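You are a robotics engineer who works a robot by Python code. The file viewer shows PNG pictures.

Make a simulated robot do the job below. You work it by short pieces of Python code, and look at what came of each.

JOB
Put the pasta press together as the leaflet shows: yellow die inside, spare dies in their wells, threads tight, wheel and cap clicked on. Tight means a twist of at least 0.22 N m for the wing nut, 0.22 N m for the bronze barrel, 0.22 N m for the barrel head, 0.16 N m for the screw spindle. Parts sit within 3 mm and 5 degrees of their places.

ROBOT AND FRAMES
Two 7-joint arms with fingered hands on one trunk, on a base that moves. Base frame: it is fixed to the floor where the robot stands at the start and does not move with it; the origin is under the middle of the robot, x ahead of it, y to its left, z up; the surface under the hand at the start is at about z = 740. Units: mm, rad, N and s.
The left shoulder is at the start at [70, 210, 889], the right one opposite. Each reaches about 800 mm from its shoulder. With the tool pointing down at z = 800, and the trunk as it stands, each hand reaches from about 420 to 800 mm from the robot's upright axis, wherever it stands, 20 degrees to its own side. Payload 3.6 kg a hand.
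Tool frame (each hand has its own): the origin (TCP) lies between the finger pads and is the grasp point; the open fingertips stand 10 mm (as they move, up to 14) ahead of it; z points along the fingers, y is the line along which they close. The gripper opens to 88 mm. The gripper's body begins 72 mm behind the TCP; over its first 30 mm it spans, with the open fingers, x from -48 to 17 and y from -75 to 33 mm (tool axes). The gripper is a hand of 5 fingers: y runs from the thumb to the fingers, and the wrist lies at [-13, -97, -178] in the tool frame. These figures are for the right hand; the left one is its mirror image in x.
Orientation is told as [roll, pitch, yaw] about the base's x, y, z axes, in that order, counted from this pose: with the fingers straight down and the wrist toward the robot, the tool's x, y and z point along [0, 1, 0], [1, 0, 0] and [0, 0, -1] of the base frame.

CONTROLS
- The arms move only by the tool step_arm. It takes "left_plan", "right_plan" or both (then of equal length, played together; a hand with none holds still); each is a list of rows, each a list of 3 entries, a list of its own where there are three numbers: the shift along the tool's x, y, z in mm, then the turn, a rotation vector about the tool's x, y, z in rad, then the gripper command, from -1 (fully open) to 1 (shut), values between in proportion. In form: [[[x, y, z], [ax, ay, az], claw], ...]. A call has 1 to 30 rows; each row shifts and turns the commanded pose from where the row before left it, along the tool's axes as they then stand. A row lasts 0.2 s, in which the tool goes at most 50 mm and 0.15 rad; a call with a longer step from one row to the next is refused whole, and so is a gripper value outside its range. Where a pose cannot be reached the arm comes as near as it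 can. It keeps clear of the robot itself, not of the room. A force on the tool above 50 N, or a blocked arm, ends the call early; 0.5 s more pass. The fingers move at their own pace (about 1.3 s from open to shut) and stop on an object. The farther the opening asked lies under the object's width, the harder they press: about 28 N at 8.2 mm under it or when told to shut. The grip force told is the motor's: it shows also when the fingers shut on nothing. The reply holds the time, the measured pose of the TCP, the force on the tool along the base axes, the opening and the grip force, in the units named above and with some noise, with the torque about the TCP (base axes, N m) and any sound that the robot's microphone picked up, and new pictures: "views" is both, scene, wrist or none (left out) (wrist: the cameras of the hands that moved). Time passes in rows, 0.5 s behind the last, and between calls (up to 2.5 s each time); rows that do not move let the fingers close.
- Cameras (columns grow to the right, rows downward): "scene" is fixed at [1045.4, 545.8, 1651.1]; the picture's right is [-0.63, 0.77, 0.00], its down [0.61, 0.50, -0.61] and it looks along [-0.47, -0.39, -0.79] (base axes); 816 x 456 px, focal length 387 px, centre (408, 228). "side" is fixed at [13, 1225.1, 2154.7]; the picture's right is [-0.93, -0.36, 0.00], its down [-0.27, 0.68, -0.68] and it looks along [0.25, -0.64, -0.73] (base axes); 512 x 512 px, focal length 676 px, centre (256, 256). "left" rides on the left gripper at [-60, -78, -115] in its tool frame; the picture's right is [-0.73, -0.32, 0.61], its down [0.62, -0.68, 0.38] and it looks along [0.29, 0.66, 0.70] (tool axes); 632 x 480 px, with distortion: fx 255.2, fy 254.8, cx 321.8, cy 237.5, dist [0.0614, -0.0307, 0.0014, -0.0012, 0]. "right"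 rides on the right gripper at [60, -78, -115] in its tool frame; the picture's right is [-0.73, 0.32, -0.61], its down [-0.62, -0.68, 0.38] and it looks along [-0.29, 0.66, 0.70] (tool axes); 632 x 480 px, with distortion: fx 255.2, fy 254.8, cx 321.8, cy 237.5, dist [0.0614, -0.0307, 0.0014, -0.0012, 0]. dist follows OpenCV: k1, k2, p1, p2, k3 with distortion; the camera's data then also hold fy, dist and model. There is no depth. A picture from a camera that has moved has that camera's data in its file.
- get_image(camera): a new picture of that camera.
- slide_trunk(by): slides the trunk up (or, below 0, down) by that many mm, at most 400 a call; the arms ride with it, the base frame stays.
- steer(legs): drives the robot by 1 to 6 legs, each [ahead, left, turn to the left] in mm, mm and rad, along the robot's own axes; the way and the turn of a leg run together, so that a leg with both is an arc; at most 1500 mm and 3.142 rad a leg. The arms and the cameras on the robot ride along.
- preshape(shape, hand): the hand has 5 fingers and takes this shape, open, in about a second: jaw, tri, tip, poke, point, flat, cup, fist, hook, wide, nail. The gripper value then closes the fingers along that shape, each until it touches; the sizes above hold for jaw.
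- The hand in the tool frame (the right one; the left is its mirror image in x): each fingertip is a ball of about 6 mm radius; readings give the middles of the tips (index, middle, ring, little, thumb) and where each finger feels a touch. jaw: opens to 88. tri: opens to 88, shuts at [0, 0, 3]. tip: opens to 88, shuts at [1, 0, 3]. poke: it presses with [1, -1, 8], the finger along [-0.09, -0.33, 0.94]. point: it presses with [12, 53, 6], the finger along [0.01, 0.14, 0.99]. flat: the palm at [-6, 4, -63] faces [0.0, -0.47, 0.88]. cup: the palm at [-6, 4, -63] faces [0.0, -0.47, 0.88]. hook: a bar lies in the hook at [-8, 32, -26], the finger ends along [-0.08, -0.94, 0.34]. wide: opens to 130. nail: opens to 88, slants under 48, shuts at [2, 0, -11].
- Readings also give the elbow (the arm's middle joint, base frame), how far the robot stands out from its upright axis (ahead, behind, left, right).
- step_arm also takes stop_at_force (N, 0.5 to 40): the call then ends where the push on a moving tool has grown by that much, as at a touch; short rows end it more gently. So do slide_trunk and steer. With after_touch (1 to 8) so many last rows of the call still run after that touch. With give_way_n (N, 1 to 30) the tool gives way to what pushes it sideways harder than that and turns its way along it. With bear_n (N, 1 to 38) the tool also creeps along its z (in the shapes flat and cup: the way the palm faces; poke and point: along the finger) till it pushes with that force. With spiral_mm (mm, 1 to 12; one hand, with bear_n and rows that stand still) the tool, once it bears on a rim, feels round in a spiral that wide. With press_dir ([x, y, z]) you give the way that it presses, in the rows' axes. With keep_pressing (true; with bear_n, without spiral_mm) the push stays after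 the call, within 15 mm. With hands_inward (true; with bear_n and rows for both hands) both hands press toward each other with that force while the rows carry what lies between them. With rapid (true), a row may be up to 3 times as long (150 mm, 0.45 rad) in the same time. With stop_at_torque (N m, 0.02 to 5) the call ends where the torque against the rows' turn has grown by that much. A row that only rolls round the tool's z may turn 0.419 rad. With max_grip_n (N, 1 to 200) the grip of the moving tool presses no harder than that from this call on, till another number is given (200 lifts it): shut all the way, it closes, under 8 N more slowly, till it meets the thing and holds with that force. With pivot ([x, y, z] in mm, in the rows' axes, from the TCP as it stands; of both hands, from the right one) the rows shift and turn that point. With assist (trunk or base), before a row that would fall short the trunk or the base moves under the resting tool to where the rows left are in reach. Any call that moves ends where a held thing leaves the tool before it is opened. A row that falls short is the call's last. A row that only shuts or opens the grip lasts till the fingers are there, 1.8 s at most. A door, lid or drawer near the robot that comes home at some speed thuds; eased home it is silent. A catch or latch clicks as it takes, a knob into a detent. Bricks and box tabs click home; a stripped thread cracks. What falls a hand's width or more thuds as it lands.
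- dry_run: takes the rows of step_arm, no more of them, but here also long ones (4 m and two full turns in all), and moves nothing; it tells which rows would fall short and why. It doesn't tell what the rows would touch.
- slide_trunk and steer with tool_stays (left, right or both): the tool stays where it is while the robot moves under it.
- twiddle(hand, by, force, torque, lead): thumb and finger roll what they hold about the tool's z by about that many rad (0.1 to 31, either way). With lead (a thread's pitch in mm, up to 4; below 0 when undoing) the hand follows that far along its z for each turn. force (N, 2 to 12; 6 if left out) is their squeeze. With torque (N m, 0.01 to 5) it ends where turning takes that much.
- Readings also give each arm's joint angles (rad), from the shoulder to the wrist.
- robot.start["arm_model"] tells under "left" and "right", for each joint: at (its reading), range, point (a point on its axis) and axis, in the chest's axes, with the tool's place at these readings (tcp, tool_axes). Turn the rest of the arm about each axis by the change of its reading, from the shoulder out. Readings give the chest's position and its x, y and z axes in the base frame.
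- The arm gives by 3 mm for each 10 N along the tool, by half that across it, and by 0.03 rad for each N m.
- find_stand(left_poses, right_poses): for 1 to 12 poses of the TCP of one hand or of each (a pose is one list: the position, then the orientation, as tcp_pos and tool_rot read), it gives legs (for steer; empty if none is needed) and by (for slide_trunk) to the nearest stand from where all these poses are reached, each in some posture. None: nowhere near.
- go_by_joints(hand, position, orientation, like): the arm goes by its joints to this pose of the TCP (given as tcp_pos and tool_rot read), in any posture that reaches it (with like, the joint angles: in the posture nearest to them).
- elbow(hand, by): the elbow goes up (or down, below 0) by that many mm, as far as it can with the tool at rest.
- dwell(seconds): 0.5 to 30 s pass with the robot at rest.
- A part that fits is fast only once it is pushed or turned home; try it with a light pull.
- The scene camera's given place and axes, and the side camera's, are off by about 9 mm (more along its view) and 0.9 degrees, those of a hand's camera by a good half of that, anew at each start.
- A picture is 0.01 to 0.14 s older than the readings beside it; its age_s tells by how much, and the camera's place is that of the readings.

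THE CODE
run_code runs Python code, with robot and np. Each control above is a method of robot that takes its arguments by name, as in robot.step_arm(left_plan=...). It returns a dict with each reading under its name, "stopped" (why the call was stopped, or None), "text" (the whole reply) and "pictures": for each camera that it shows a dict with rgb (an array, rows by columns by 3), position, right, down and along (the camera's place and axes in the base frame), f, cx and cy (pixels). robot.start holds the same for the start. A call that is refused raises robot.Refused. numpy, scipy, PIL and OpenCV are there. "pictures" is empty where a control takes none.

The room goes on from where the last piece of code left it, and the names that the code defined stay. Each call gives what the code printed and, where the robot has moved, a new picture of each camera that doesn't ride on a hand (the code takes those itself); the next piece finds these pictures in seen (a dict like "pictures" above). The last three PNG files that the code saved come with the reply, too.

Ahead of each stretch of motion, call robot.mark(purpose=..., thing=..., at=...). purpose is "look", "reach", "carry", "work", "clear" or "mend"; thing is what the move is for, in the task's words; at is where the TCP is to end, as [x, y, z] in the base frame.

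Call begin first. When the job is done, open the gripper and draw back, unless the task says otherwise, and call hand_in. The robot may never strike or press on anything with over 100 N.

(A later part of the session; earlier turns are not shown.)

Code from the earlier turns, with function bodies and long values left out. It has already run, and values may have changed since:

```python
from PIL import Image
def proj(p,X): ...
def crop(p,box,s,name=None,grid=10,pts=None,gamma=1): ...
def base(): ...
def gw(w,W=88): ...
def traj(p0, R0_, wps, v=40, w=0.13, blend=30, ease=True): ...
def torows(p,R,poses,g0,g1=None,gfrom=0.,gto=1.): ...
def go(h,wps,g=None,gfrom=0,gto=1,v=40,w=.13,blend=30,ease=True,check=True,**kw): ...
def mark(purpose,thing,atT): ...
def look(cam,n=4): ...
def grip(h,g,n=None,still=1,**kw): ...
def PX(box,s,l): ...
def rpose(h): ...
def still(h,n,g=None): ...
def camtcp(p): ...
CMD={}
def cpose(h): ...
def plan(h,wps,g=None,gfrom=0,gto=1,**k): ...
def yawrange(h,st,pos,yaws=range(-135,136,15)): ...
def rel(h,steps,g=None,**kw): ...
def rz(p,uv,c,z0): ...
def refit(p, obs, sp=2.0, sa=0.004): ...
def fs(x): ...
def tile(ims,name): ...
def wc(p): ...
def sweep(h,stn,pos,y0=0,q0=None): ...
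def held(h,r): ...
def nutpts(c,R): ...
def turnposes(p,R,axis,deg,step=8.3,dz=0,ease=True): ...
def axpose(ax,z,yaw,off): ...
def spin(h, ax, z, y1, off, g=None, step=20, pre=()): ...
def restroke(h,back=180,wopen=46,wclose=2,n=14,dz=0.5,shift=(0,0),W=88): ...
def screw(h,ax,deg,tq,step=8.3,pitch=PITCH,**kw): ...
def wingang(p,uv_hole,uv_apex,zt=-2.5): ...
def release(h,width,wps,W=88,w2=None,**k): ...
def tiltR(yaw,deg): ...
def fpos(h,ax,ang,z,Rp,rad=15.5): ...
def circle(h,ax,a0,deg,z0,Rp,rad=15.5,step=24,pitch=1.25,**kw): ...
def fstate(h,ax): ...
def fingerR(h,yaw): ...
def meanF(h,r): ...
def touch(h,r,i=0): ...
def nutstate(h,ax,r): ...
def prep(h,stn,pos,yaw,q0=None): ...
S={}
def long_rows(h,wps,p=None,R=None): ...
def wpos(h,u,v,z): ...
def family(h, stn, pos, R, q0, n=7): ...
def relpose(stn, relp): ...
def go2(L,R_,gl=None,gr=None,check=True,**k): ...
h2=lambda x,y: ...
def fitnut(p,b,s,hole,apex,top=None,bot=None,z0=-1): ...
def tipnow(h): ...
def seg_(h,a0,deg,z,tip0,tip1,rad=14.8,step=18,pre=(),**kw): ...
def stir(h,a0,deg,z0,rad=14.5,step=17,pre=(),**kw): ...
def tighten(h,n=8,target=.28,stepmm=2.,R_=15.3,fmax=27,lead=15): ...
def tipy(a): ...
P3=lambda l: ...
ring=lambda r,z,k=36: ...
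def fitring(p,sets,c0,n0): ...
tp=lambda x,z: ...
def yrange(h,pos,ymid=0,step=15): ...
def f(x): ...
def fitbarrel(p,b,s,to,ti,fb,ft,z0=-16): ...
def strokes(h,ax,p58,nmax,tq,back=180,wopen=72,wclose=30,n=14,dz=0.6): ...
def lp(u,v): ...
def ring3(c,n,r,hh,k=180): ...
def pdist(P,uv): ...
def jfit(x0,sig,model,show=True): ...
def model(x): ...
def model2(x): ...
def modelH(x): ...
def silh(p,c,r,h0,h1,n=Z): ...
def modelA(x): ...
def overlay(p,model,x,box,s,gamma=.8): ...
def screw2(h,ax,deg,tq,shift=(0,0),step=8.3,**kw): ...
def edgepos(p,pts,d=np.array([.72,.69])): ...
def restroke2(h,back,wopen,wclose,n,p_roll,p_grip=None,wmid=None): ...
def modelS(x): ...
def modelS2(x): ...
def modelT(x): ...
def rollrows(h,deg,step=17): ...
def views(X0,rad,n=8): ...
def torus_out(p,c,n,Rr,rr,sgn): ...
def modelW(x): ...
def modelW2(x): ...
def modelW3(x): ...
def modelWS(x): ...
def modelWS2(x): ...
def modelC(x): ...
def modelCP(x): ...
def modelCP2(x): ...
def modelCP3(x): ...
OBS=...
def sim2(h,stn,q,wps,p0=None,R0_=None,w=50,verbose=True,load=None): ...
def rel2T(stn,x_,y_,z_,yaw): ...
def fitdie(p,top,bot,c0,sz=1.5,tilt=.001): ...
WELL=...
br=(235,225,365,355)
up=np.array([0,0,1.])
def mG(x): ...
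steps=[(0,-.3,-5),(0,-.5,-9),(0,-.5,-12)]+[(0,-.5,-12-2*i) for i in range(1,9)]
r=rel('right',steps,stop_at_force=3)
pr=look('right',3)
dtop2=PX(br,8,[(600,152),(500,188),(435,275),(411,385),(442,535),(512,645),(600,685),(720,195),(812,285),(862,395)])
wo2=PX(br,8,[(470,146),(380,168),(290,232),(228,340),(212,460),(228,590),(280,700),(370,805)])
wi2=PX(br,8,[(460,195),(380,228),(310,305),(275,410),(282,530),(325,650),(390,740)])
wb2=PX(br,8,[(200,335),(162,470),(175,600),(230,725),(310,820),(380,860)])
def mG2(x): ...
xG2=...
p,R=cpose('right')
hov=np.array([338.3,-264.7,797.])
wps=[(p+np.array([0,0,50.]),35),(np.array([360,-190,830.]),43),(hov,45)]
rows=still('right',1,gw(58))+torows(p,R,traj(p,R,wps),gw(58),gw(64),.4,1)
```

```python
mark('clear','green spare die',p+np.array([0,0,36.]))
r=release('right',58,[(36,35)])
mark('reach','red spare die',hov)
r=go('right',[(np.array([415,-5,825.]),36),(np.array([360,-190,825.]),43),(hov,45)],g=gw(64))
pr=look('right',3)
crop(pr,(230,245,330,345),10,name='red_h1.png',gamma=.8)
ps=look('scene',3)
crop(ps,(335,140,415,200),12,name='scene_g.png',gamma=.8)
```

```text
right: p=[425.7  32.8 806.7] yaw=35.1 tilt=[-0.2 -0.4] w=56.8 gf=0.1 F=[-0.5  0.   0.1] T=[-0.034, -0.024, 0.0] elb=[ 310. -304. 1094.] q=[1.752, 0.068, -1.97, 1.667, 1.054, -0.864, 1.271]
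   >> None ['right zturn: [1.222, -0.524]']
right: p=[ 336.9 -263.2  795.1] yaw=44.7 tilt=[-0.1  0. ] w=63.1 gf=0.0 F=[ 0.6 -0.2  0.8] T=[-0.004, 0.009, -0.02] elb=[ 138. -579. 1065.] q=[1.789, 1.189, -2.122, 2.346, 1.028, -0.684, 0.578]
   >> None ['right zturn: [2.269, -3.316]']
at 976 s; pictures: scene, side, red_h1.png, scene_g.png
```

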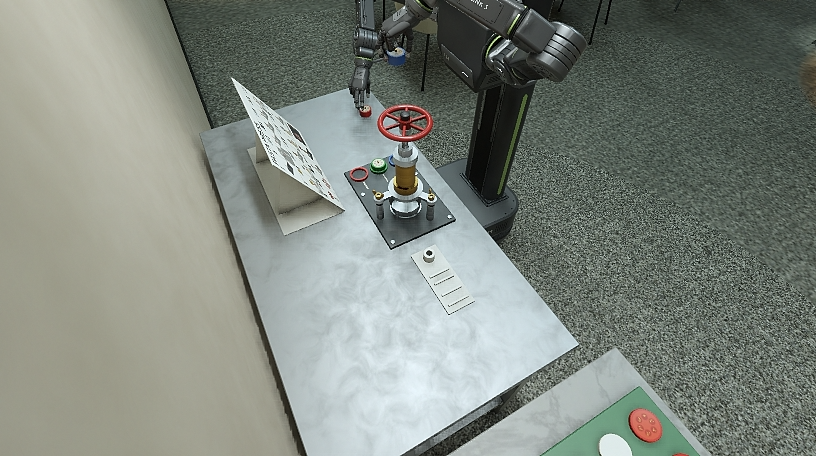

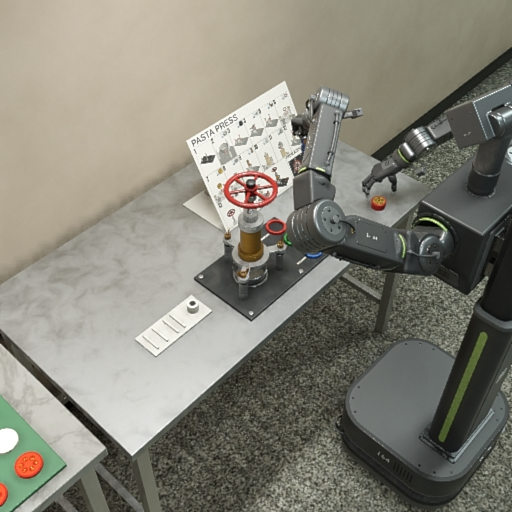

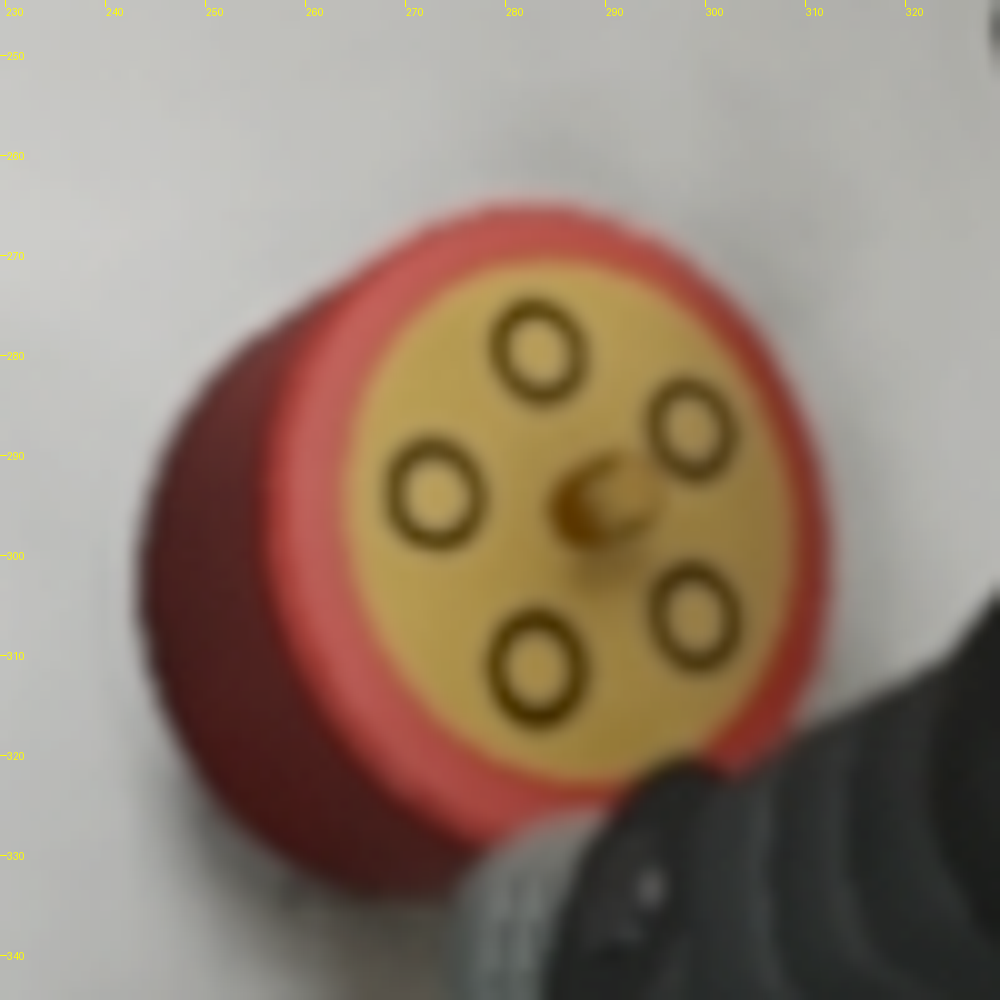

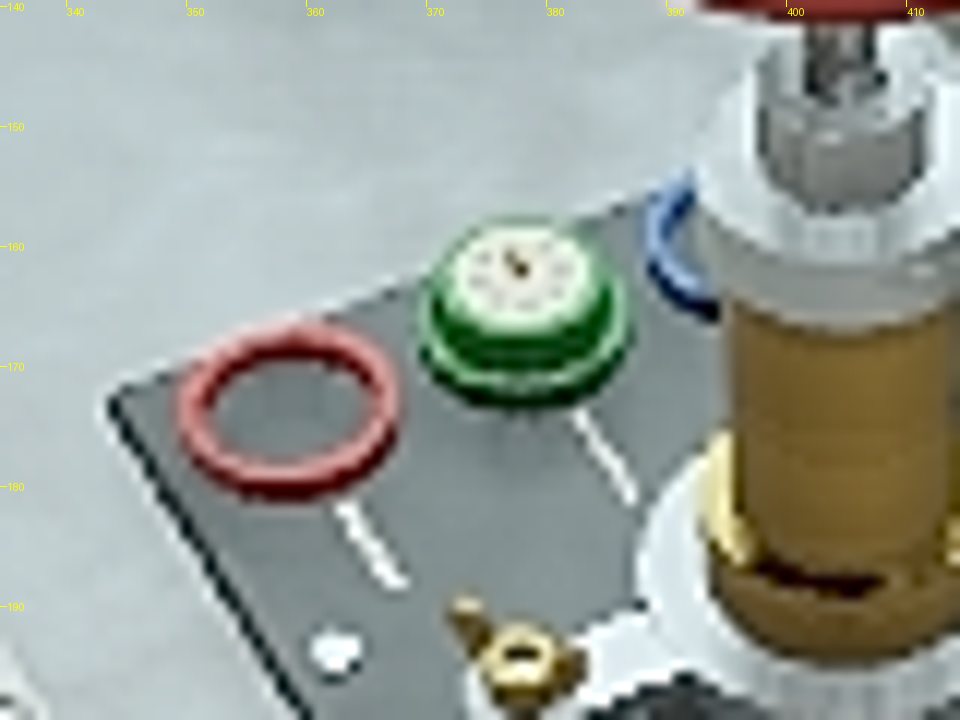

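```python
bx=(230,245,330,345)
top=PX(bx,10,[(530,203),(430,228),(340,300),(280,400),(265,500),(290,630),(355,750),(450,835),(640,228),(730,300),(800,410),(833,540),(815,680)])
bot=PX(bx,10,[(230,365),(165,455),(138,580),(160,700),(220,810),(310,882),(400,903)])
cR,xR=fitdie(pr,top,bot,(339.4,-263.6,739.5))
pc,Rc=camtcp(pr); print(cR,pc,'die in tool',(cR-pc)@Rc)
print(base(), S['left_joint angles'] if 'left_joint angles' in S else None)
import sys
print([k for k in S.keys()][:60])
```

```text
a=339.47±0.57  l=-265.90±0.13  z=738.76±1.00  r=23.15±0.13  h=20.97±0.30  ta=0.00±0.00  tl=0.00±0.00 | rms px 0.3
[ 339.47 -265.9   738.76] [ 337.35 -264.43  794.94] die in tool [-2.67  0.59 56.17]
[ -63.18  -90.42   -0.86 1051.4 ] [2.601, 0.939, -1.876, 1.948, 1.965, -1.312, 0.59]
['stopped', 't', 'left_tcp_pos', 'left_tool_rot', 'left_wrist_force', 'left_mean force', 'left_ft_torque', 'left_gripper_width', 'left_grasp_force', 'left_shape', 'left_fingertips', 'left_joint angles', 'left_elbow', 'right_tcp_pos', 'right_tool_rot', 'right_wrist_force', 'right_mean force', 'right_ft_torque', 'right_gripper_width', 'right_grasp_force', 'right_shape', 'right_fingertips', 'right_joint angles', 'right_elbow', 'trunk travel left (down, up)', 'robot x, y, heading', 'stands out', 'chest position', 'chest axes', "left joints allow a turn about the tool's z of", 'left_touch', 'stopped in row 7 (left hand)', 'stopped in row 5 (left hand)', 'stopped in row 18 (left hand)', 'stopped in row 17 (left hand)', "right joints allow a turn about the tool's z of", 'right_touch', 'stopped in row 10 (right hand)', 'stopped in row 4 (right hand)', 'stopped in row 5 (right hand)', 'stopped in row 7 (right hand)', 'stopped in row 3 (left hand)', 'stopped in row 6 (left hand)', 'stopped in row 8 (right hand)',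 'stopped in row 9 (right hand)', 'stopped in row 11 (left hand)', 'stopped in row 16 (left hand)', 'stopped in row 23 (left hand)', 'stopped in row 4 (left hand)', 'stopped in row 18 (right hand)', 'heard', 'stopped in row 12 (left hand)', 'stopped in row 11 (right hand)', 'stopped in row 14 (right hand)']
at 976 s; pictures: none, as the robot has not moved
```

```python
stn=base(); q=np.array(S['left_joint angles'])
pL,RL=cpose('left'); print(pL)
Lw=[(np.array([357,42,1010.]),-25),(np.array([356.4,33.6,900.]),-25),(np.array([356.4,33.6,791.]),-25)]
_=sim2('left',stn,q,Lw,p0=pL,R0_=RL,w=46)
print(OBS)
pl=look('left',3)
crop(pl,(270,220,390,340),8,name='blue_hold.png',gamma=.8)
rows=plan('left',Lw); print(len(rows), robot.dry_run(left_plan=rows)['text'][:300])
```

```text
[ 366.77   67.5  1145.21]
  err 0.0 marg 0.09 reach 265-375 leaf/wall [206. 348. 518. 604.] hand {'nR': 51} arm {'wheel': 66} elb [ 217.  344. 1094.] q [ 1.86  0.91 -2.24  2.38  0.67 -0.91  1.41]
{'wheel': (array([425. , 220.5]), 68, 1045, 1092), 'tower': (array([425. , 220.5]), 35, 840, 1050), 'disc': (array([425. , 220.5]), 52, 745, 840), 'nF': (array([510.8, 221. ]), 18, 745, 865), 'nL': (array([383. , 294.7]), 18, 745, 865), 'nR': (array([383., 147.]), 18, 745, 865), 'sock': (array([456., 410.]), 17, 740, 768)}
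11 every row is in reach
left fingertips at the last pose, as now bent (base frame): [[358.0, -122.0, 786.0], [369.0, -112.0, 786.0], [359.0, -82.0, 845.0], [364.0, -74.0, 849.0], [328.0, -80.0, 787.0]]
at 976 s; pictures: scene, side, blue_hold.png
```

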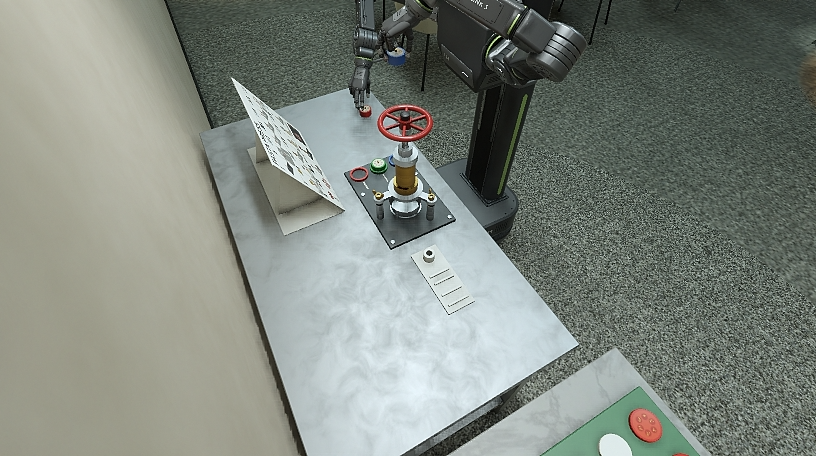

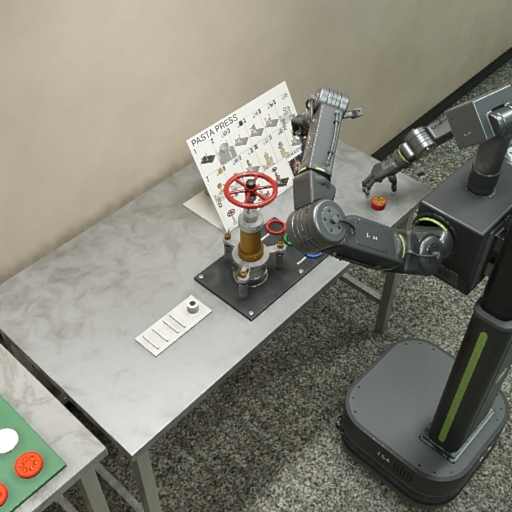

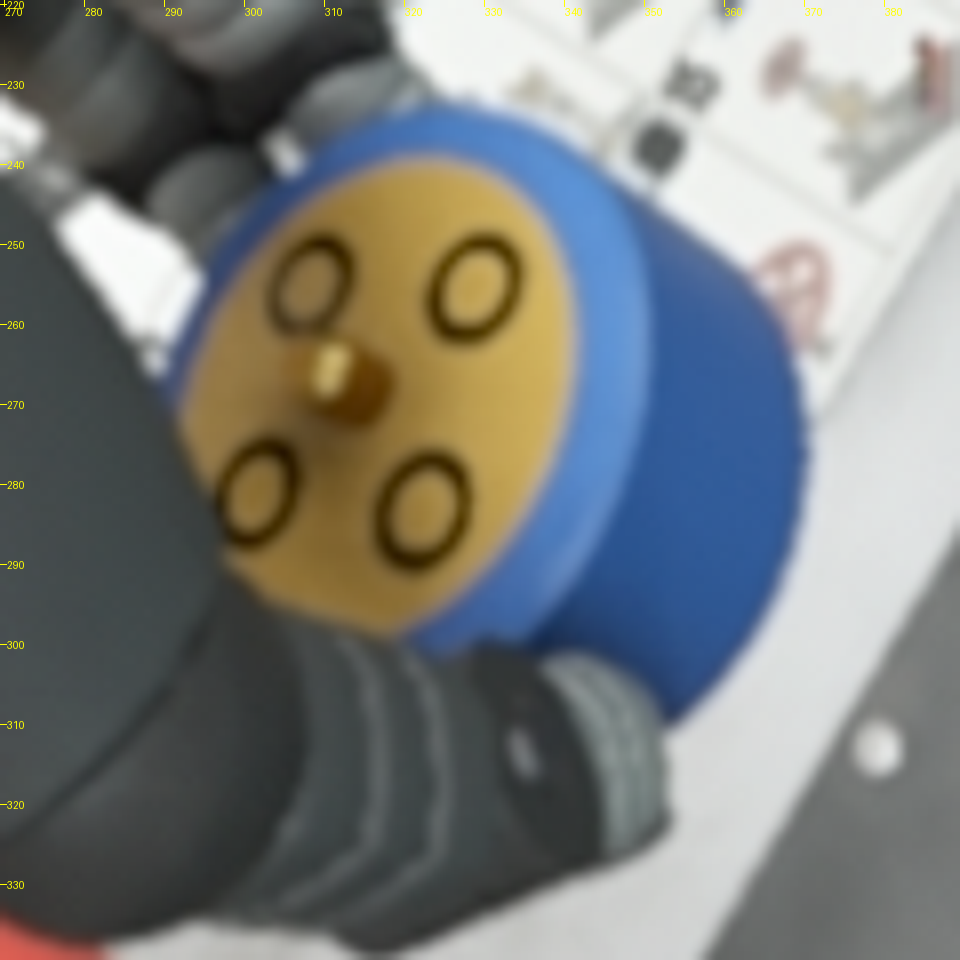

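```python
bl=(270,220,390,340)
topB=PX(bl,8,[(450,105),(360,122),(270,195),(195,305),(540,130),(615,210),(652,340),(640,450),(595,555),(545,620)])
botB=PX(bl,8,[(770,300),(800,370),(810,460),(790,565),(740,660),(685,718)])
pc,Rc=camtcp(pl)
cB,xB=fitdie(pl,topB,botB,pc+[0,0,-17.5],sz=1.5,tilt=2)
dB=(cB-pc)@Rc; print('die in tool',dB)
off=cB-pc
tgt=np.array([*(WELL['blue']-off[:2]),791.]); print(tgt)
Lw=[(np.array([357,42,1010.]),-25),(np.array([tgt[0],tgt[1],900.]),-25),(tgt,-25)]
mark('carry','blue spare die',(tgt[0],tgt[1],770))
r=go('left',Lw)
pl=look('left',3)
blw=(280,215,410,345)
crop(pl,blw,8,name='blue_h1.png',gamma=.8)
```

```text
a=369.45±0.74  l=65.77±0.26  z=1125.76±0.99  r=23.13±0.15  h=21.18±0.34  ta=0.41±0.48  tl=1.67±0.75 | rms px 0.33
die in tool [-0.41  2.58 18.46]
[354.25  35.12 791.  ]
left: p=[355.4  35.9 789.1] yaw=-24.8 tilt=[0.1 0. ] w=36.7 gf=12.8 F=[-0.5  0.4 -0.8] T=[-0.022, 0.002, -0.01] elb=[ 208.  351. 1085.] q=[1.831, 0.949, -2.201, 2.386, 0.67, -0.927, 1.367]
   >> None ['left_touch: [[-7.0, 21.7, 3.2], [5.8, 21.0, 4.3], -, -, [-0.2, -23.0, 2.9]]', 'left zturn: [0.524, -2.094]']
at 980 s; pictures: scene, side, blue_h1.png
```

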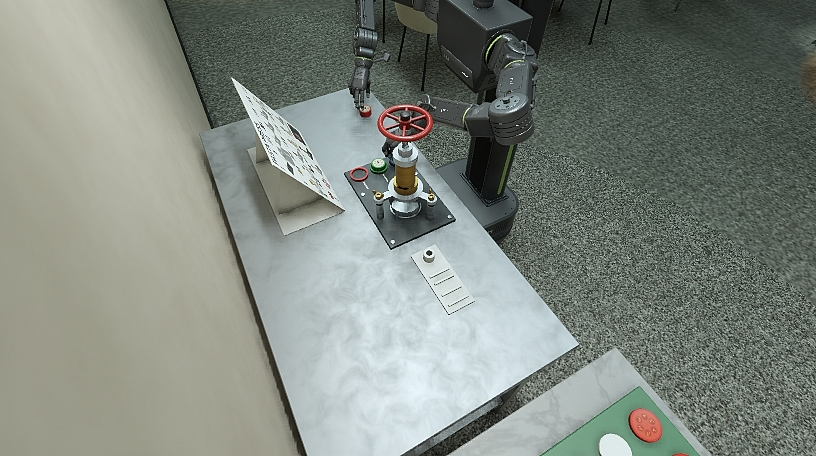

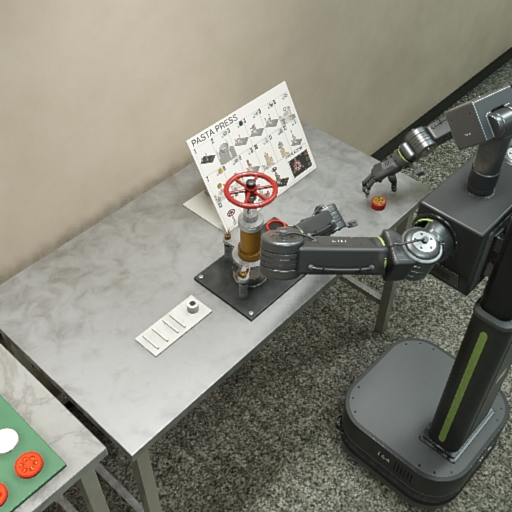

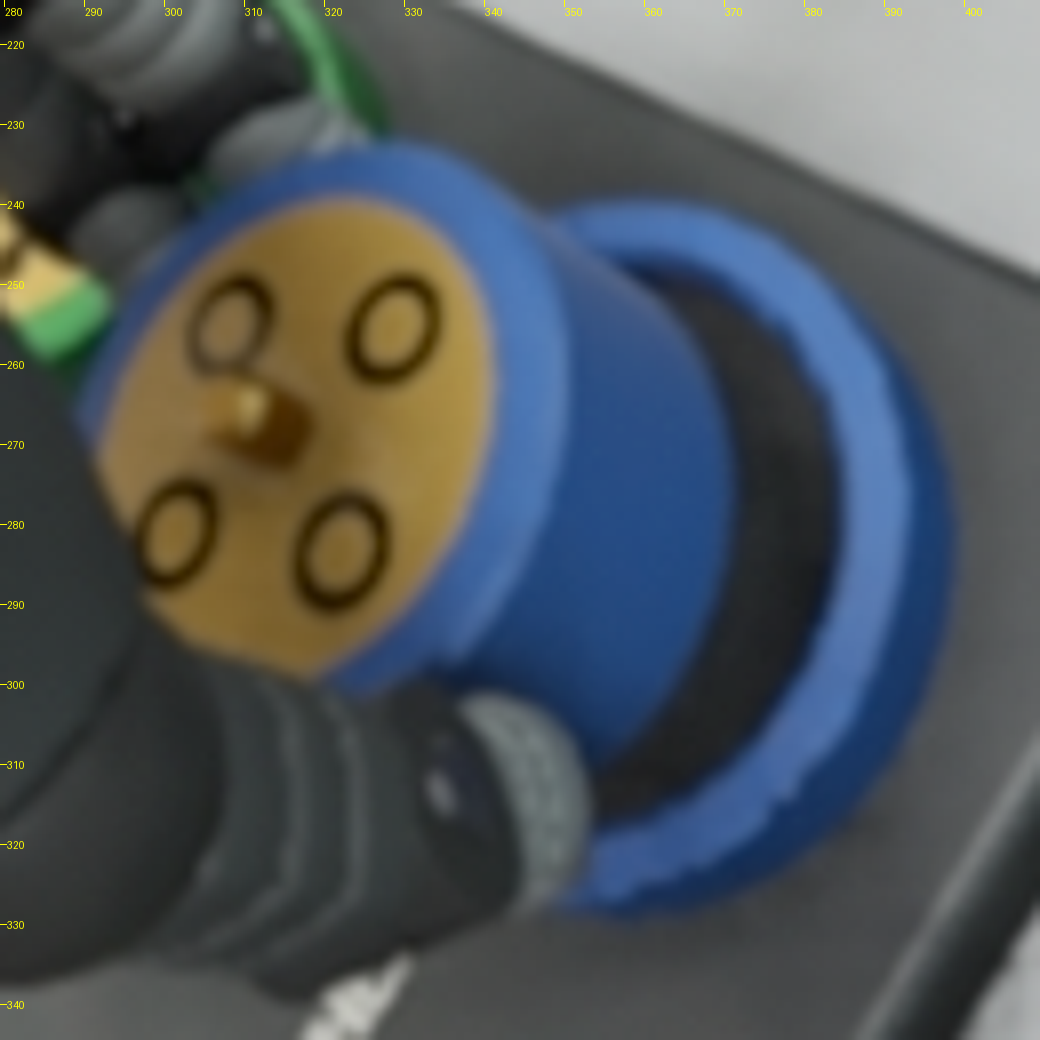

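```python
dtop=PX(blw,8,[(380,143),(280,162),(190,235),(115,345),(460,168),(535,248),(571,380),(560,490),(515,595),(465,660)])
dbot=PX(blw,8,[(690,335),(722,410),(735,500),(712,605),(660,700),(605,760)])
wo=PX(blw,8,[(640,199),(740,215),(820,280),(885,380),(911,490),(895,620),(850,720),(780,805),(690,870),(610,898)])
wi=PX(blw,8,[(660,268),(740,295),(800,360),(838,460),(840,550),(810,650),(760,730),(690,793),(620,828)])
wb=PX(blw,8,[(925,400),(957,520),(943,640),(895,750),(810,850),(720,903),(630,918)])
def mB(x):
    c=np.array([x['a'],x['l'],x['z']]); n=np.array([np.radians(x['ta']),np.radians(x['tl']),1])
    w=np.array([x['wa'],x['wl'],x['wz']])
    return [(pl,dtop,ring3(c,n,x['r'],x['h'])),(pl,dbot,ring3(c,n,x['r'],0)),(pl,wo,ring3(w,up,x['ro'],0)),(pl,wi,ring3(w,up,x['ri'],0)),(pl,wb,ring3(w,up,x['ro'],-x['wh']))]
pc,Rc=camtcp(pl); print(pc)
xB2=jfit(dict(a=357,l=34,z=pc[2]-18.2,r=23.15,h=21.1,ta=0,tl=0,wa=356.4,wl=33.6,wz=760,ro=29.6,ri=24.6,wh=8.5),dict(z=1.0,r=.1,h=.3,ta=1,tl=1,wz=1.0,ro=.3,ri=.3,wh=.5),mB)
crop(pl,blw,8,name='blue_h2.png',pts=np.concatenate([proj(q,P[::3]) for q,uv,P in mB(xB2)]),gamma=.8)
print(xB2['wa']-xB2['a'],xB2['wl']-xB2['l'])
```

```text
[355.01  36.43 788.7 ]
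a=357.03±0.52  l=34.87±0.23  z=770.30±0.70  r=23.12±0.10  h=21.29±0.26  ta=0.42±0.40  tl=1.45±0.67  wa=356.66±0.78  wl=32.20±0.14  wz=758.56±1.17  ro=29.37±0.24  ri=24.13±0.22  wh=8.69±0.29 | rms px 0.33
-0.3641288124267703 -2.6792751226727702
at 980 s; pictures: blue_h2.png
```

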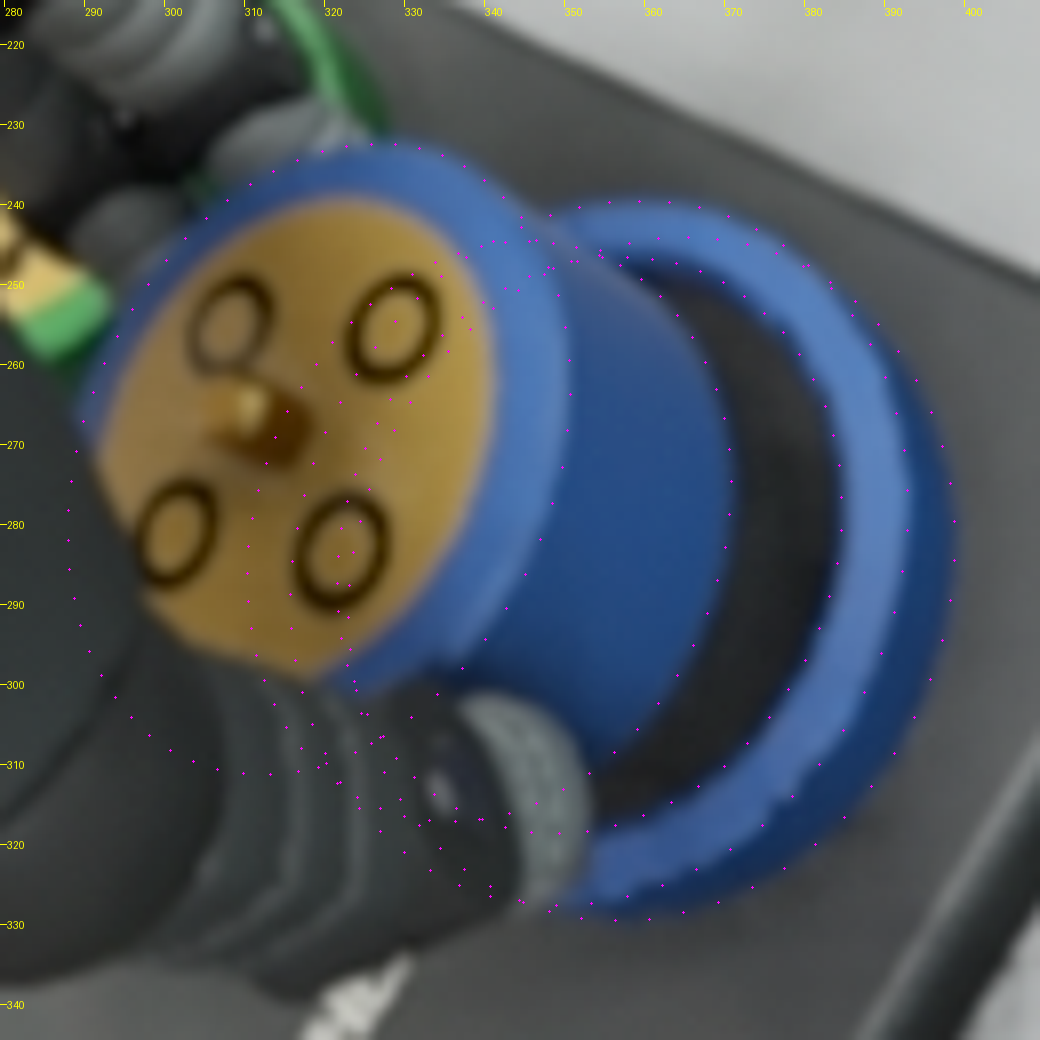

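```python
CMD.pop('left',None)
p,R=cpose('left'); print(p)
mark('carry','blue spare die',p+np.array([-.5,-2.6,-19]))
steps=[(-.4,-2.0,-3),(-.5,-2.6,-6),(-.5,-2.6,-9)]+[(-.5,-2.6,-9-2*i) for i in range(1,9)]
r=rel('left',steps,stop_at_force=3)
print(r['stopped'])
pl=look('left',3)
crop(pl,blw,8,name='blue_in1.png',gamma=.8)
print(camtcp(pl)[0])
```

```text
[355.42  35.95 789.1 ]
left: p=[354.7  33.8 772.4] yaw=-24.8 tilt=[ 0.1 -0. ] w=36.7 gf=13.2 F=[-0.   0.1 -0.1] T=[-0.006, -0.013, 0.02] elb=[ 212.  345. 1074.] q=[1.766, 0.929, -2.196, 2.365, 0.602, -0.93, 1.4]
   >> stopped in row 10 (left hand): the force on the tool changed by as much as was asked; the commanded pose now lies on the row's line, as far along as the tool got ['left_touch: [[-7.6, 21.4, 4.2], [8.1, 21.4, 4.0], -, -, [0.1, -23.0, 2.9]]', 'left zturn: [0.524, -1.92]', "stopped in row 10 (left hand): the force on the tool changed by as much as was asked; the commanded pose now lies on the row's line, as far along as the tool got"]
stopped in row 10 (left hand): the force on the tool changed by as much as was asked; the commanded pose now lies on the row's line, as far along as the tool got
[354.85  33.66 772.35]
at 983 s; pictures: scene, side, blue_in1.png
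```

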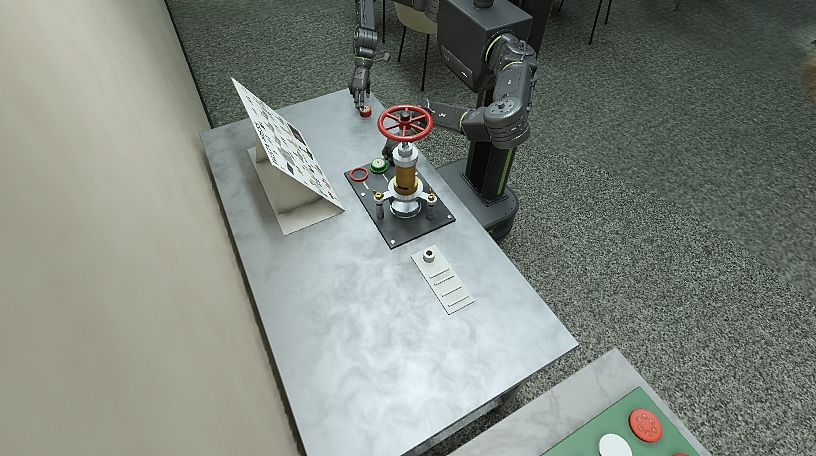

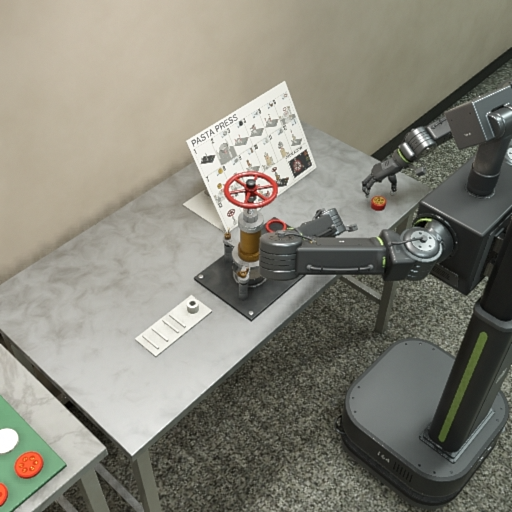

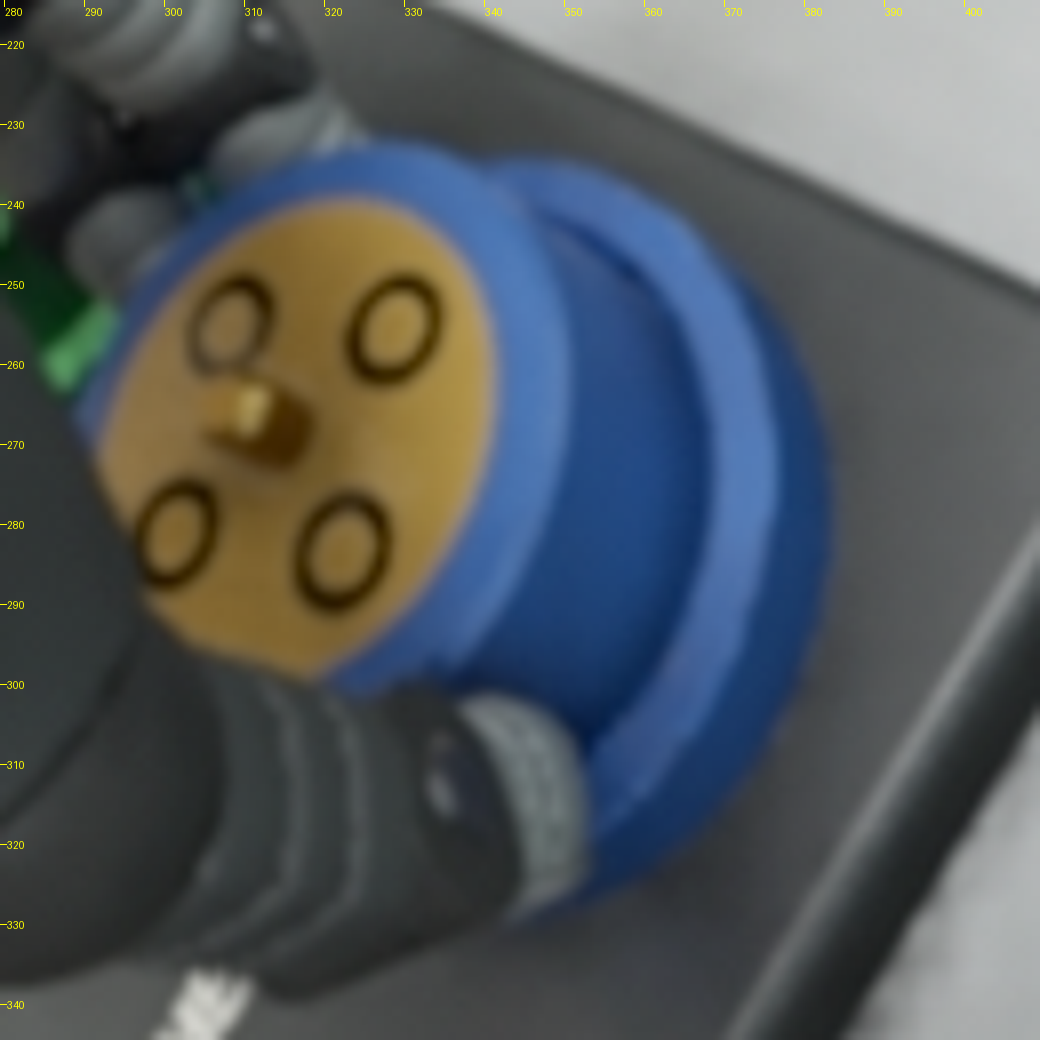

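```python
CMD.pop('left',None)
p,R=cpose('left'); stn=base(); q=np.array(S['left_joint angles'])
for end,yw in [((367,66,1145),-25),((340,60,1150),-25),((320,70,1170),-25),((300,90,1200),-20)]:
    wps=[(p+np.array([0,0,60.]),-25),(np.array([352,42,1000.]),-25),(np.array(end,float),yw)]
    print(end); sim2('left',stn,q,wps,p0=p,R0_=R,w=58)
    rows=plan('left',wps); print('   ',len(rows), robot.dry_run(left_plan=rows)['text'][:120].replace('\n',' | '))
```

```text
(367, 66, 1145)
  err 0.0 marg 0.04 reach 262-386 leaf/wall [201. 347. 517. 604.] hand {'nR': 51} arm {'wheel': 68} elb [ 141.  348. 1211.] q [ 2.5   0.94 -1.76  1.94  1.92 -1.37  0.63]
    12 every row is in reach | left fingertips at the last pose, as now bent (base frame): [[378.0, -96.0, 1140.0], [388.0, -85.0
(340, 60, 1150)
  err 0.0 marg 0.01 reach 262-371 leaf/wall [201. 347. 529. 616.] hand {'nR': 51} arm {'wheel': 68} elb [ 131.  351. 1214.] q [ 2.54  0.95 -1.73  2.01  1.95 -1.4   0.69]
    12 every row is in reach | left fingertips at the last pose, as now bent (base frame): [[351.0, -92.0, 1146.0], [361.0, -81.0
(320, 70, 1170)
  err 0.0 marg 0.00 reach 262-374 leaf/wall [201. 347. 529. 616.] hand {'nR': 51} arm {'wheel': 68} elb [ 107.  354. 1225.] q [ 2.69  0.97 -1.82  1.99  2.05 -1.41  0.65]
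    12 every row is in reach | left fingertips at the last pose, as now bent (base frame): [[336.0, -76.0, 1166.0], [346.0, -65.0
(300, 90, 1200)
  err 2.7 marg 0.00 reach 262-384 leaf/wall [201. 347. 529. 616.] hand {'nR': 51} arm {'wheel': 68} elb [  63.  350. 1247.] q [ 2.97  0.94 -2.05  1.95  2.16 -1.41  0.62]
    13 left hand would fall short: row 13 (row 13: joint 1, 6 at its end (1 is at the shoulder); short by 6.0 mm and 0.0 rad; a
at 983 s; pictures: scene, side
```

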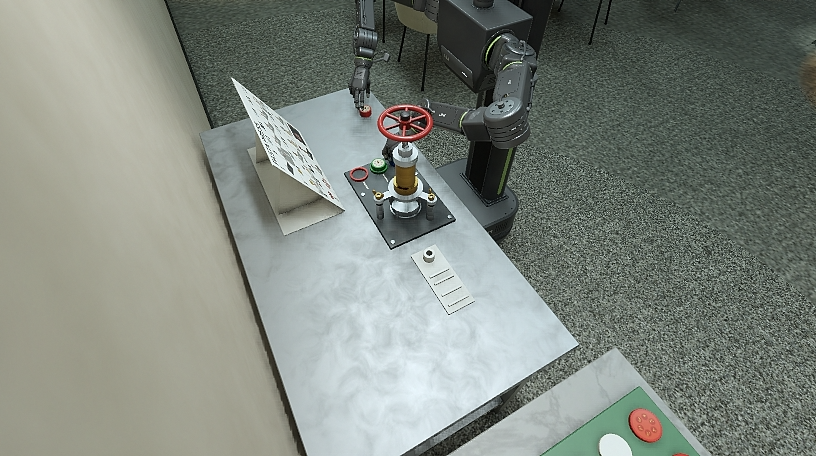

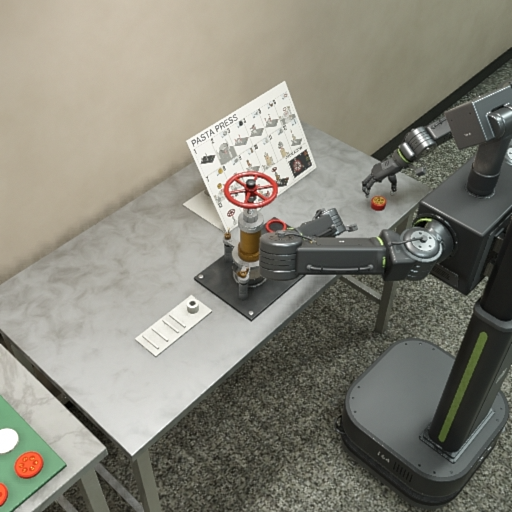

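```python
endL=np.array([350,55,1145.])
mark('clear','blue spare die',endL)
r=release('left',57,[(60,-25),(np.array([354,40,1000.]),-25),(endL,-25)],w2=88)
pr=look('right',3)
crop(pr,(230,245,330,345),10,name='red_h2.png',gamma=.8)
pl=look('left',3)
Image.fromarray(np.asarray(pl['rgb']).astype(np.uint8)).resize((1264,960),Image.BICUBIC).save('left_up.png')
```

```text
left: p=[ 350.9   54.1 1145.5] yaw=-25.3 tilt=[ 0.  -0.1] w=85.7 gf=0.0 F=[-0.2 -0.3  0.6] T=[0.022, -0.002, 0.02] elb=[ 127.  346. 1226.] q=[2.608, 0.925, -1.84, 1.986, 1.97, -1.328, 0.656]
   >> None ['left zturn: [1.222, -0.698]']
at 987 s; pictures: scene, side, red_h2.png, left_up.png
```

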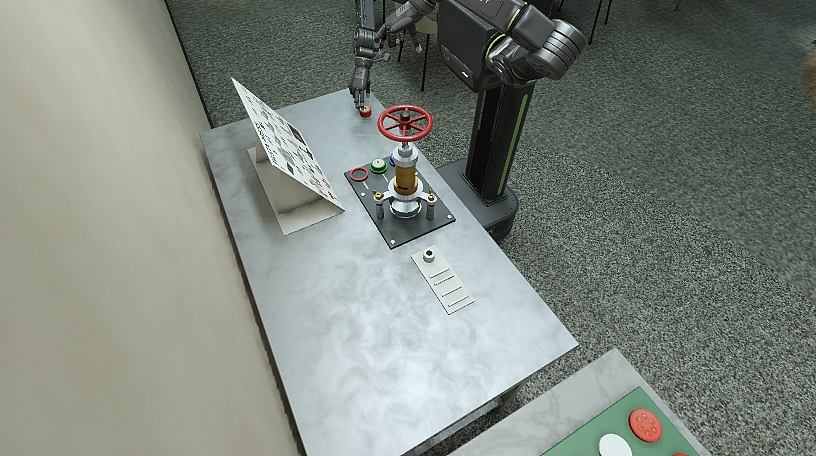

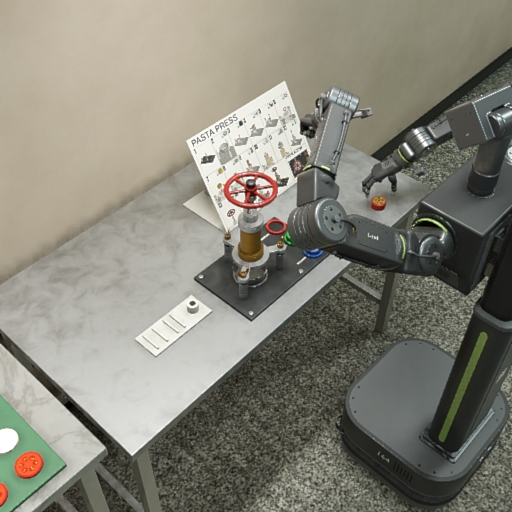

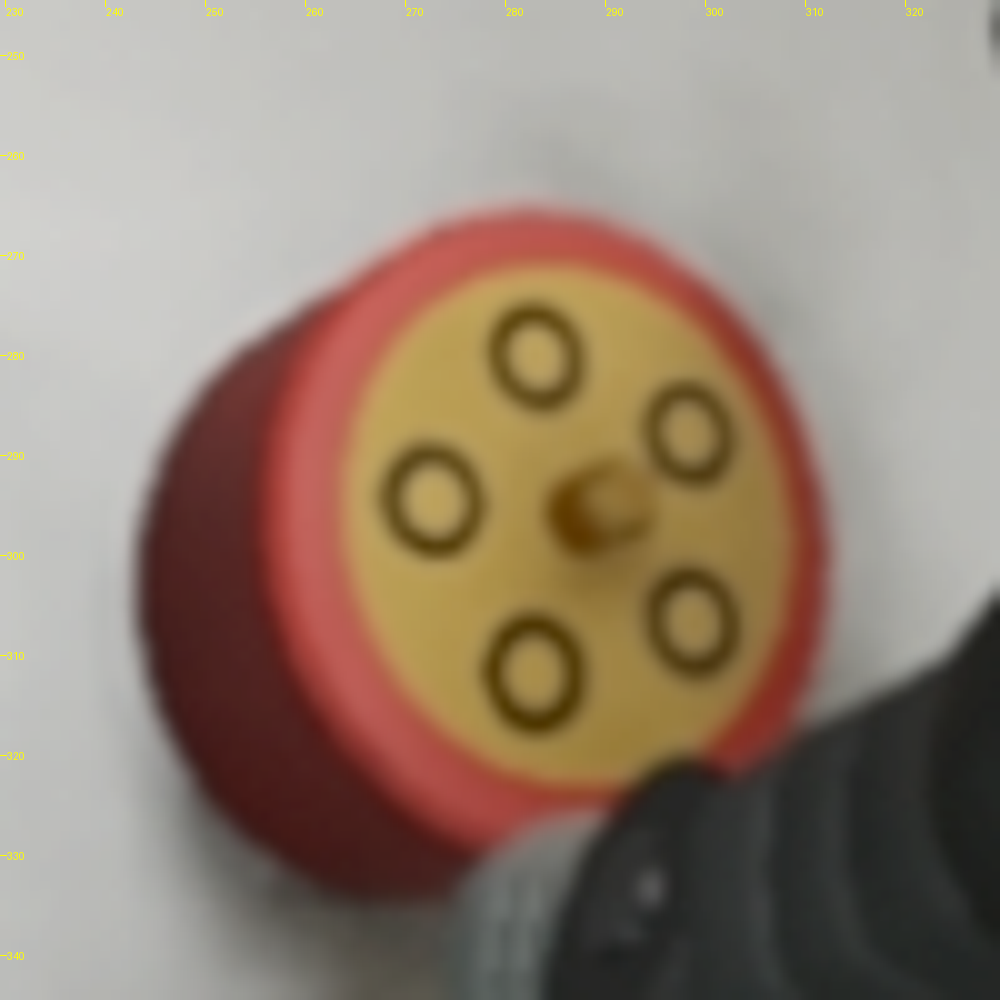

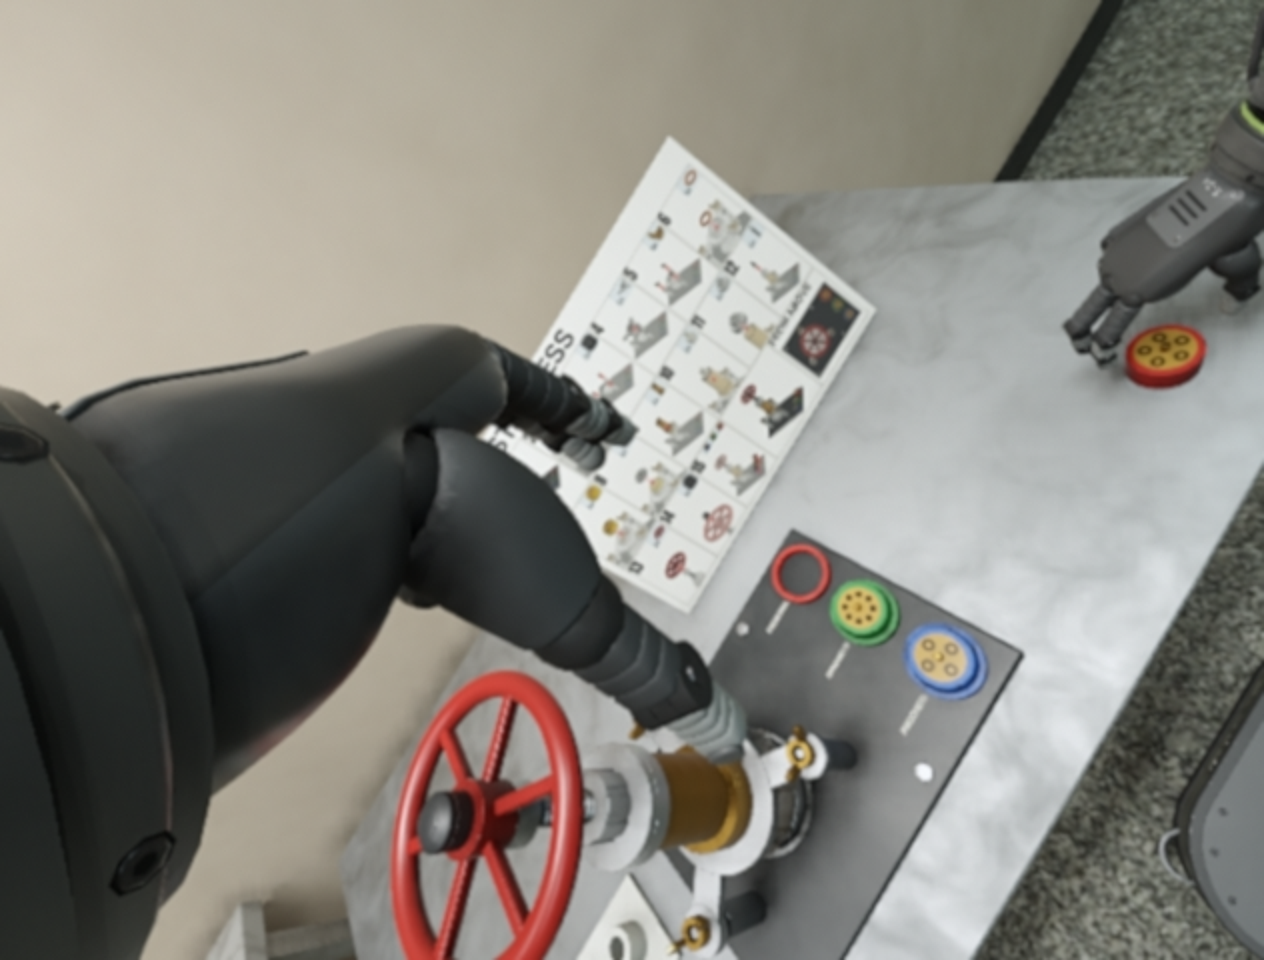

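```python
CMD.pop('right',None)
p,R=cpose('right'); print(p)
d=R@np.array([-1.6,-1.3,0]); dz=757.3-p[2]
mark('reach','red spare die',p+d+[0,0,dz])
steps=[d*.7+[0,0,dz*.3],d+[0,0,dz*.65],d+[0,0,dz*.9],d+[0,0,dz]]
r=rel('right',steps)
r=grip('right',gw(28),13,still=3)
pr=look('right',3)
crop(pr,(255,220,375,340),8,name='red_g1.png',gamma=.8)
```

```text
[ 336.95 -262.97  795.38]
right: p=[ 337.1 -265.   758.8] yaw=44.7 tilt=[-0.1  0.1] w=63.1 gf=0.0 F=[-0.4  0.  -0.7] T=[0.03, 0.033, -0.01] elb=[ 143. -580. 1049.] q=[1.672, 1.168, -2.131, 2.302, 0.883, -0.628, 0.635]
   >> None ['right zturn: [0.873, -0.175]']
right: p=[ 337.2 -264.7  758.3] yaw=44.7 tilt=[-0.1  0.1] w=37.9 gf=12.9 F=[-0.7  1.  -0.2] T=[0.019, 0.007, -0.01] elb=[ 143. -577. 1049.] q=[1.67, 1.168, -2.129, 2.302, 0.881, -0.628, 0.637]
   >> None ['right_mean force: [0.14, -0.03, 0.16]', 'right_touch: [[7.3, 20.8, 3.4], [-6.3, 22.5, 3.0], -, -, [-1.0, -22.9, 2.9]]', 'right zturn: [0.873, -0.175]']
   tips [[8.9, 23.7, 3.3], [-8.0, 24.7, 2.9], [-21.6, -5.2, -52.0], [-30.7, -5.5, -56.7], [1.2, -26.3, 3.1]]
at 990 s; pictures: scene, side, red_g1.png
```

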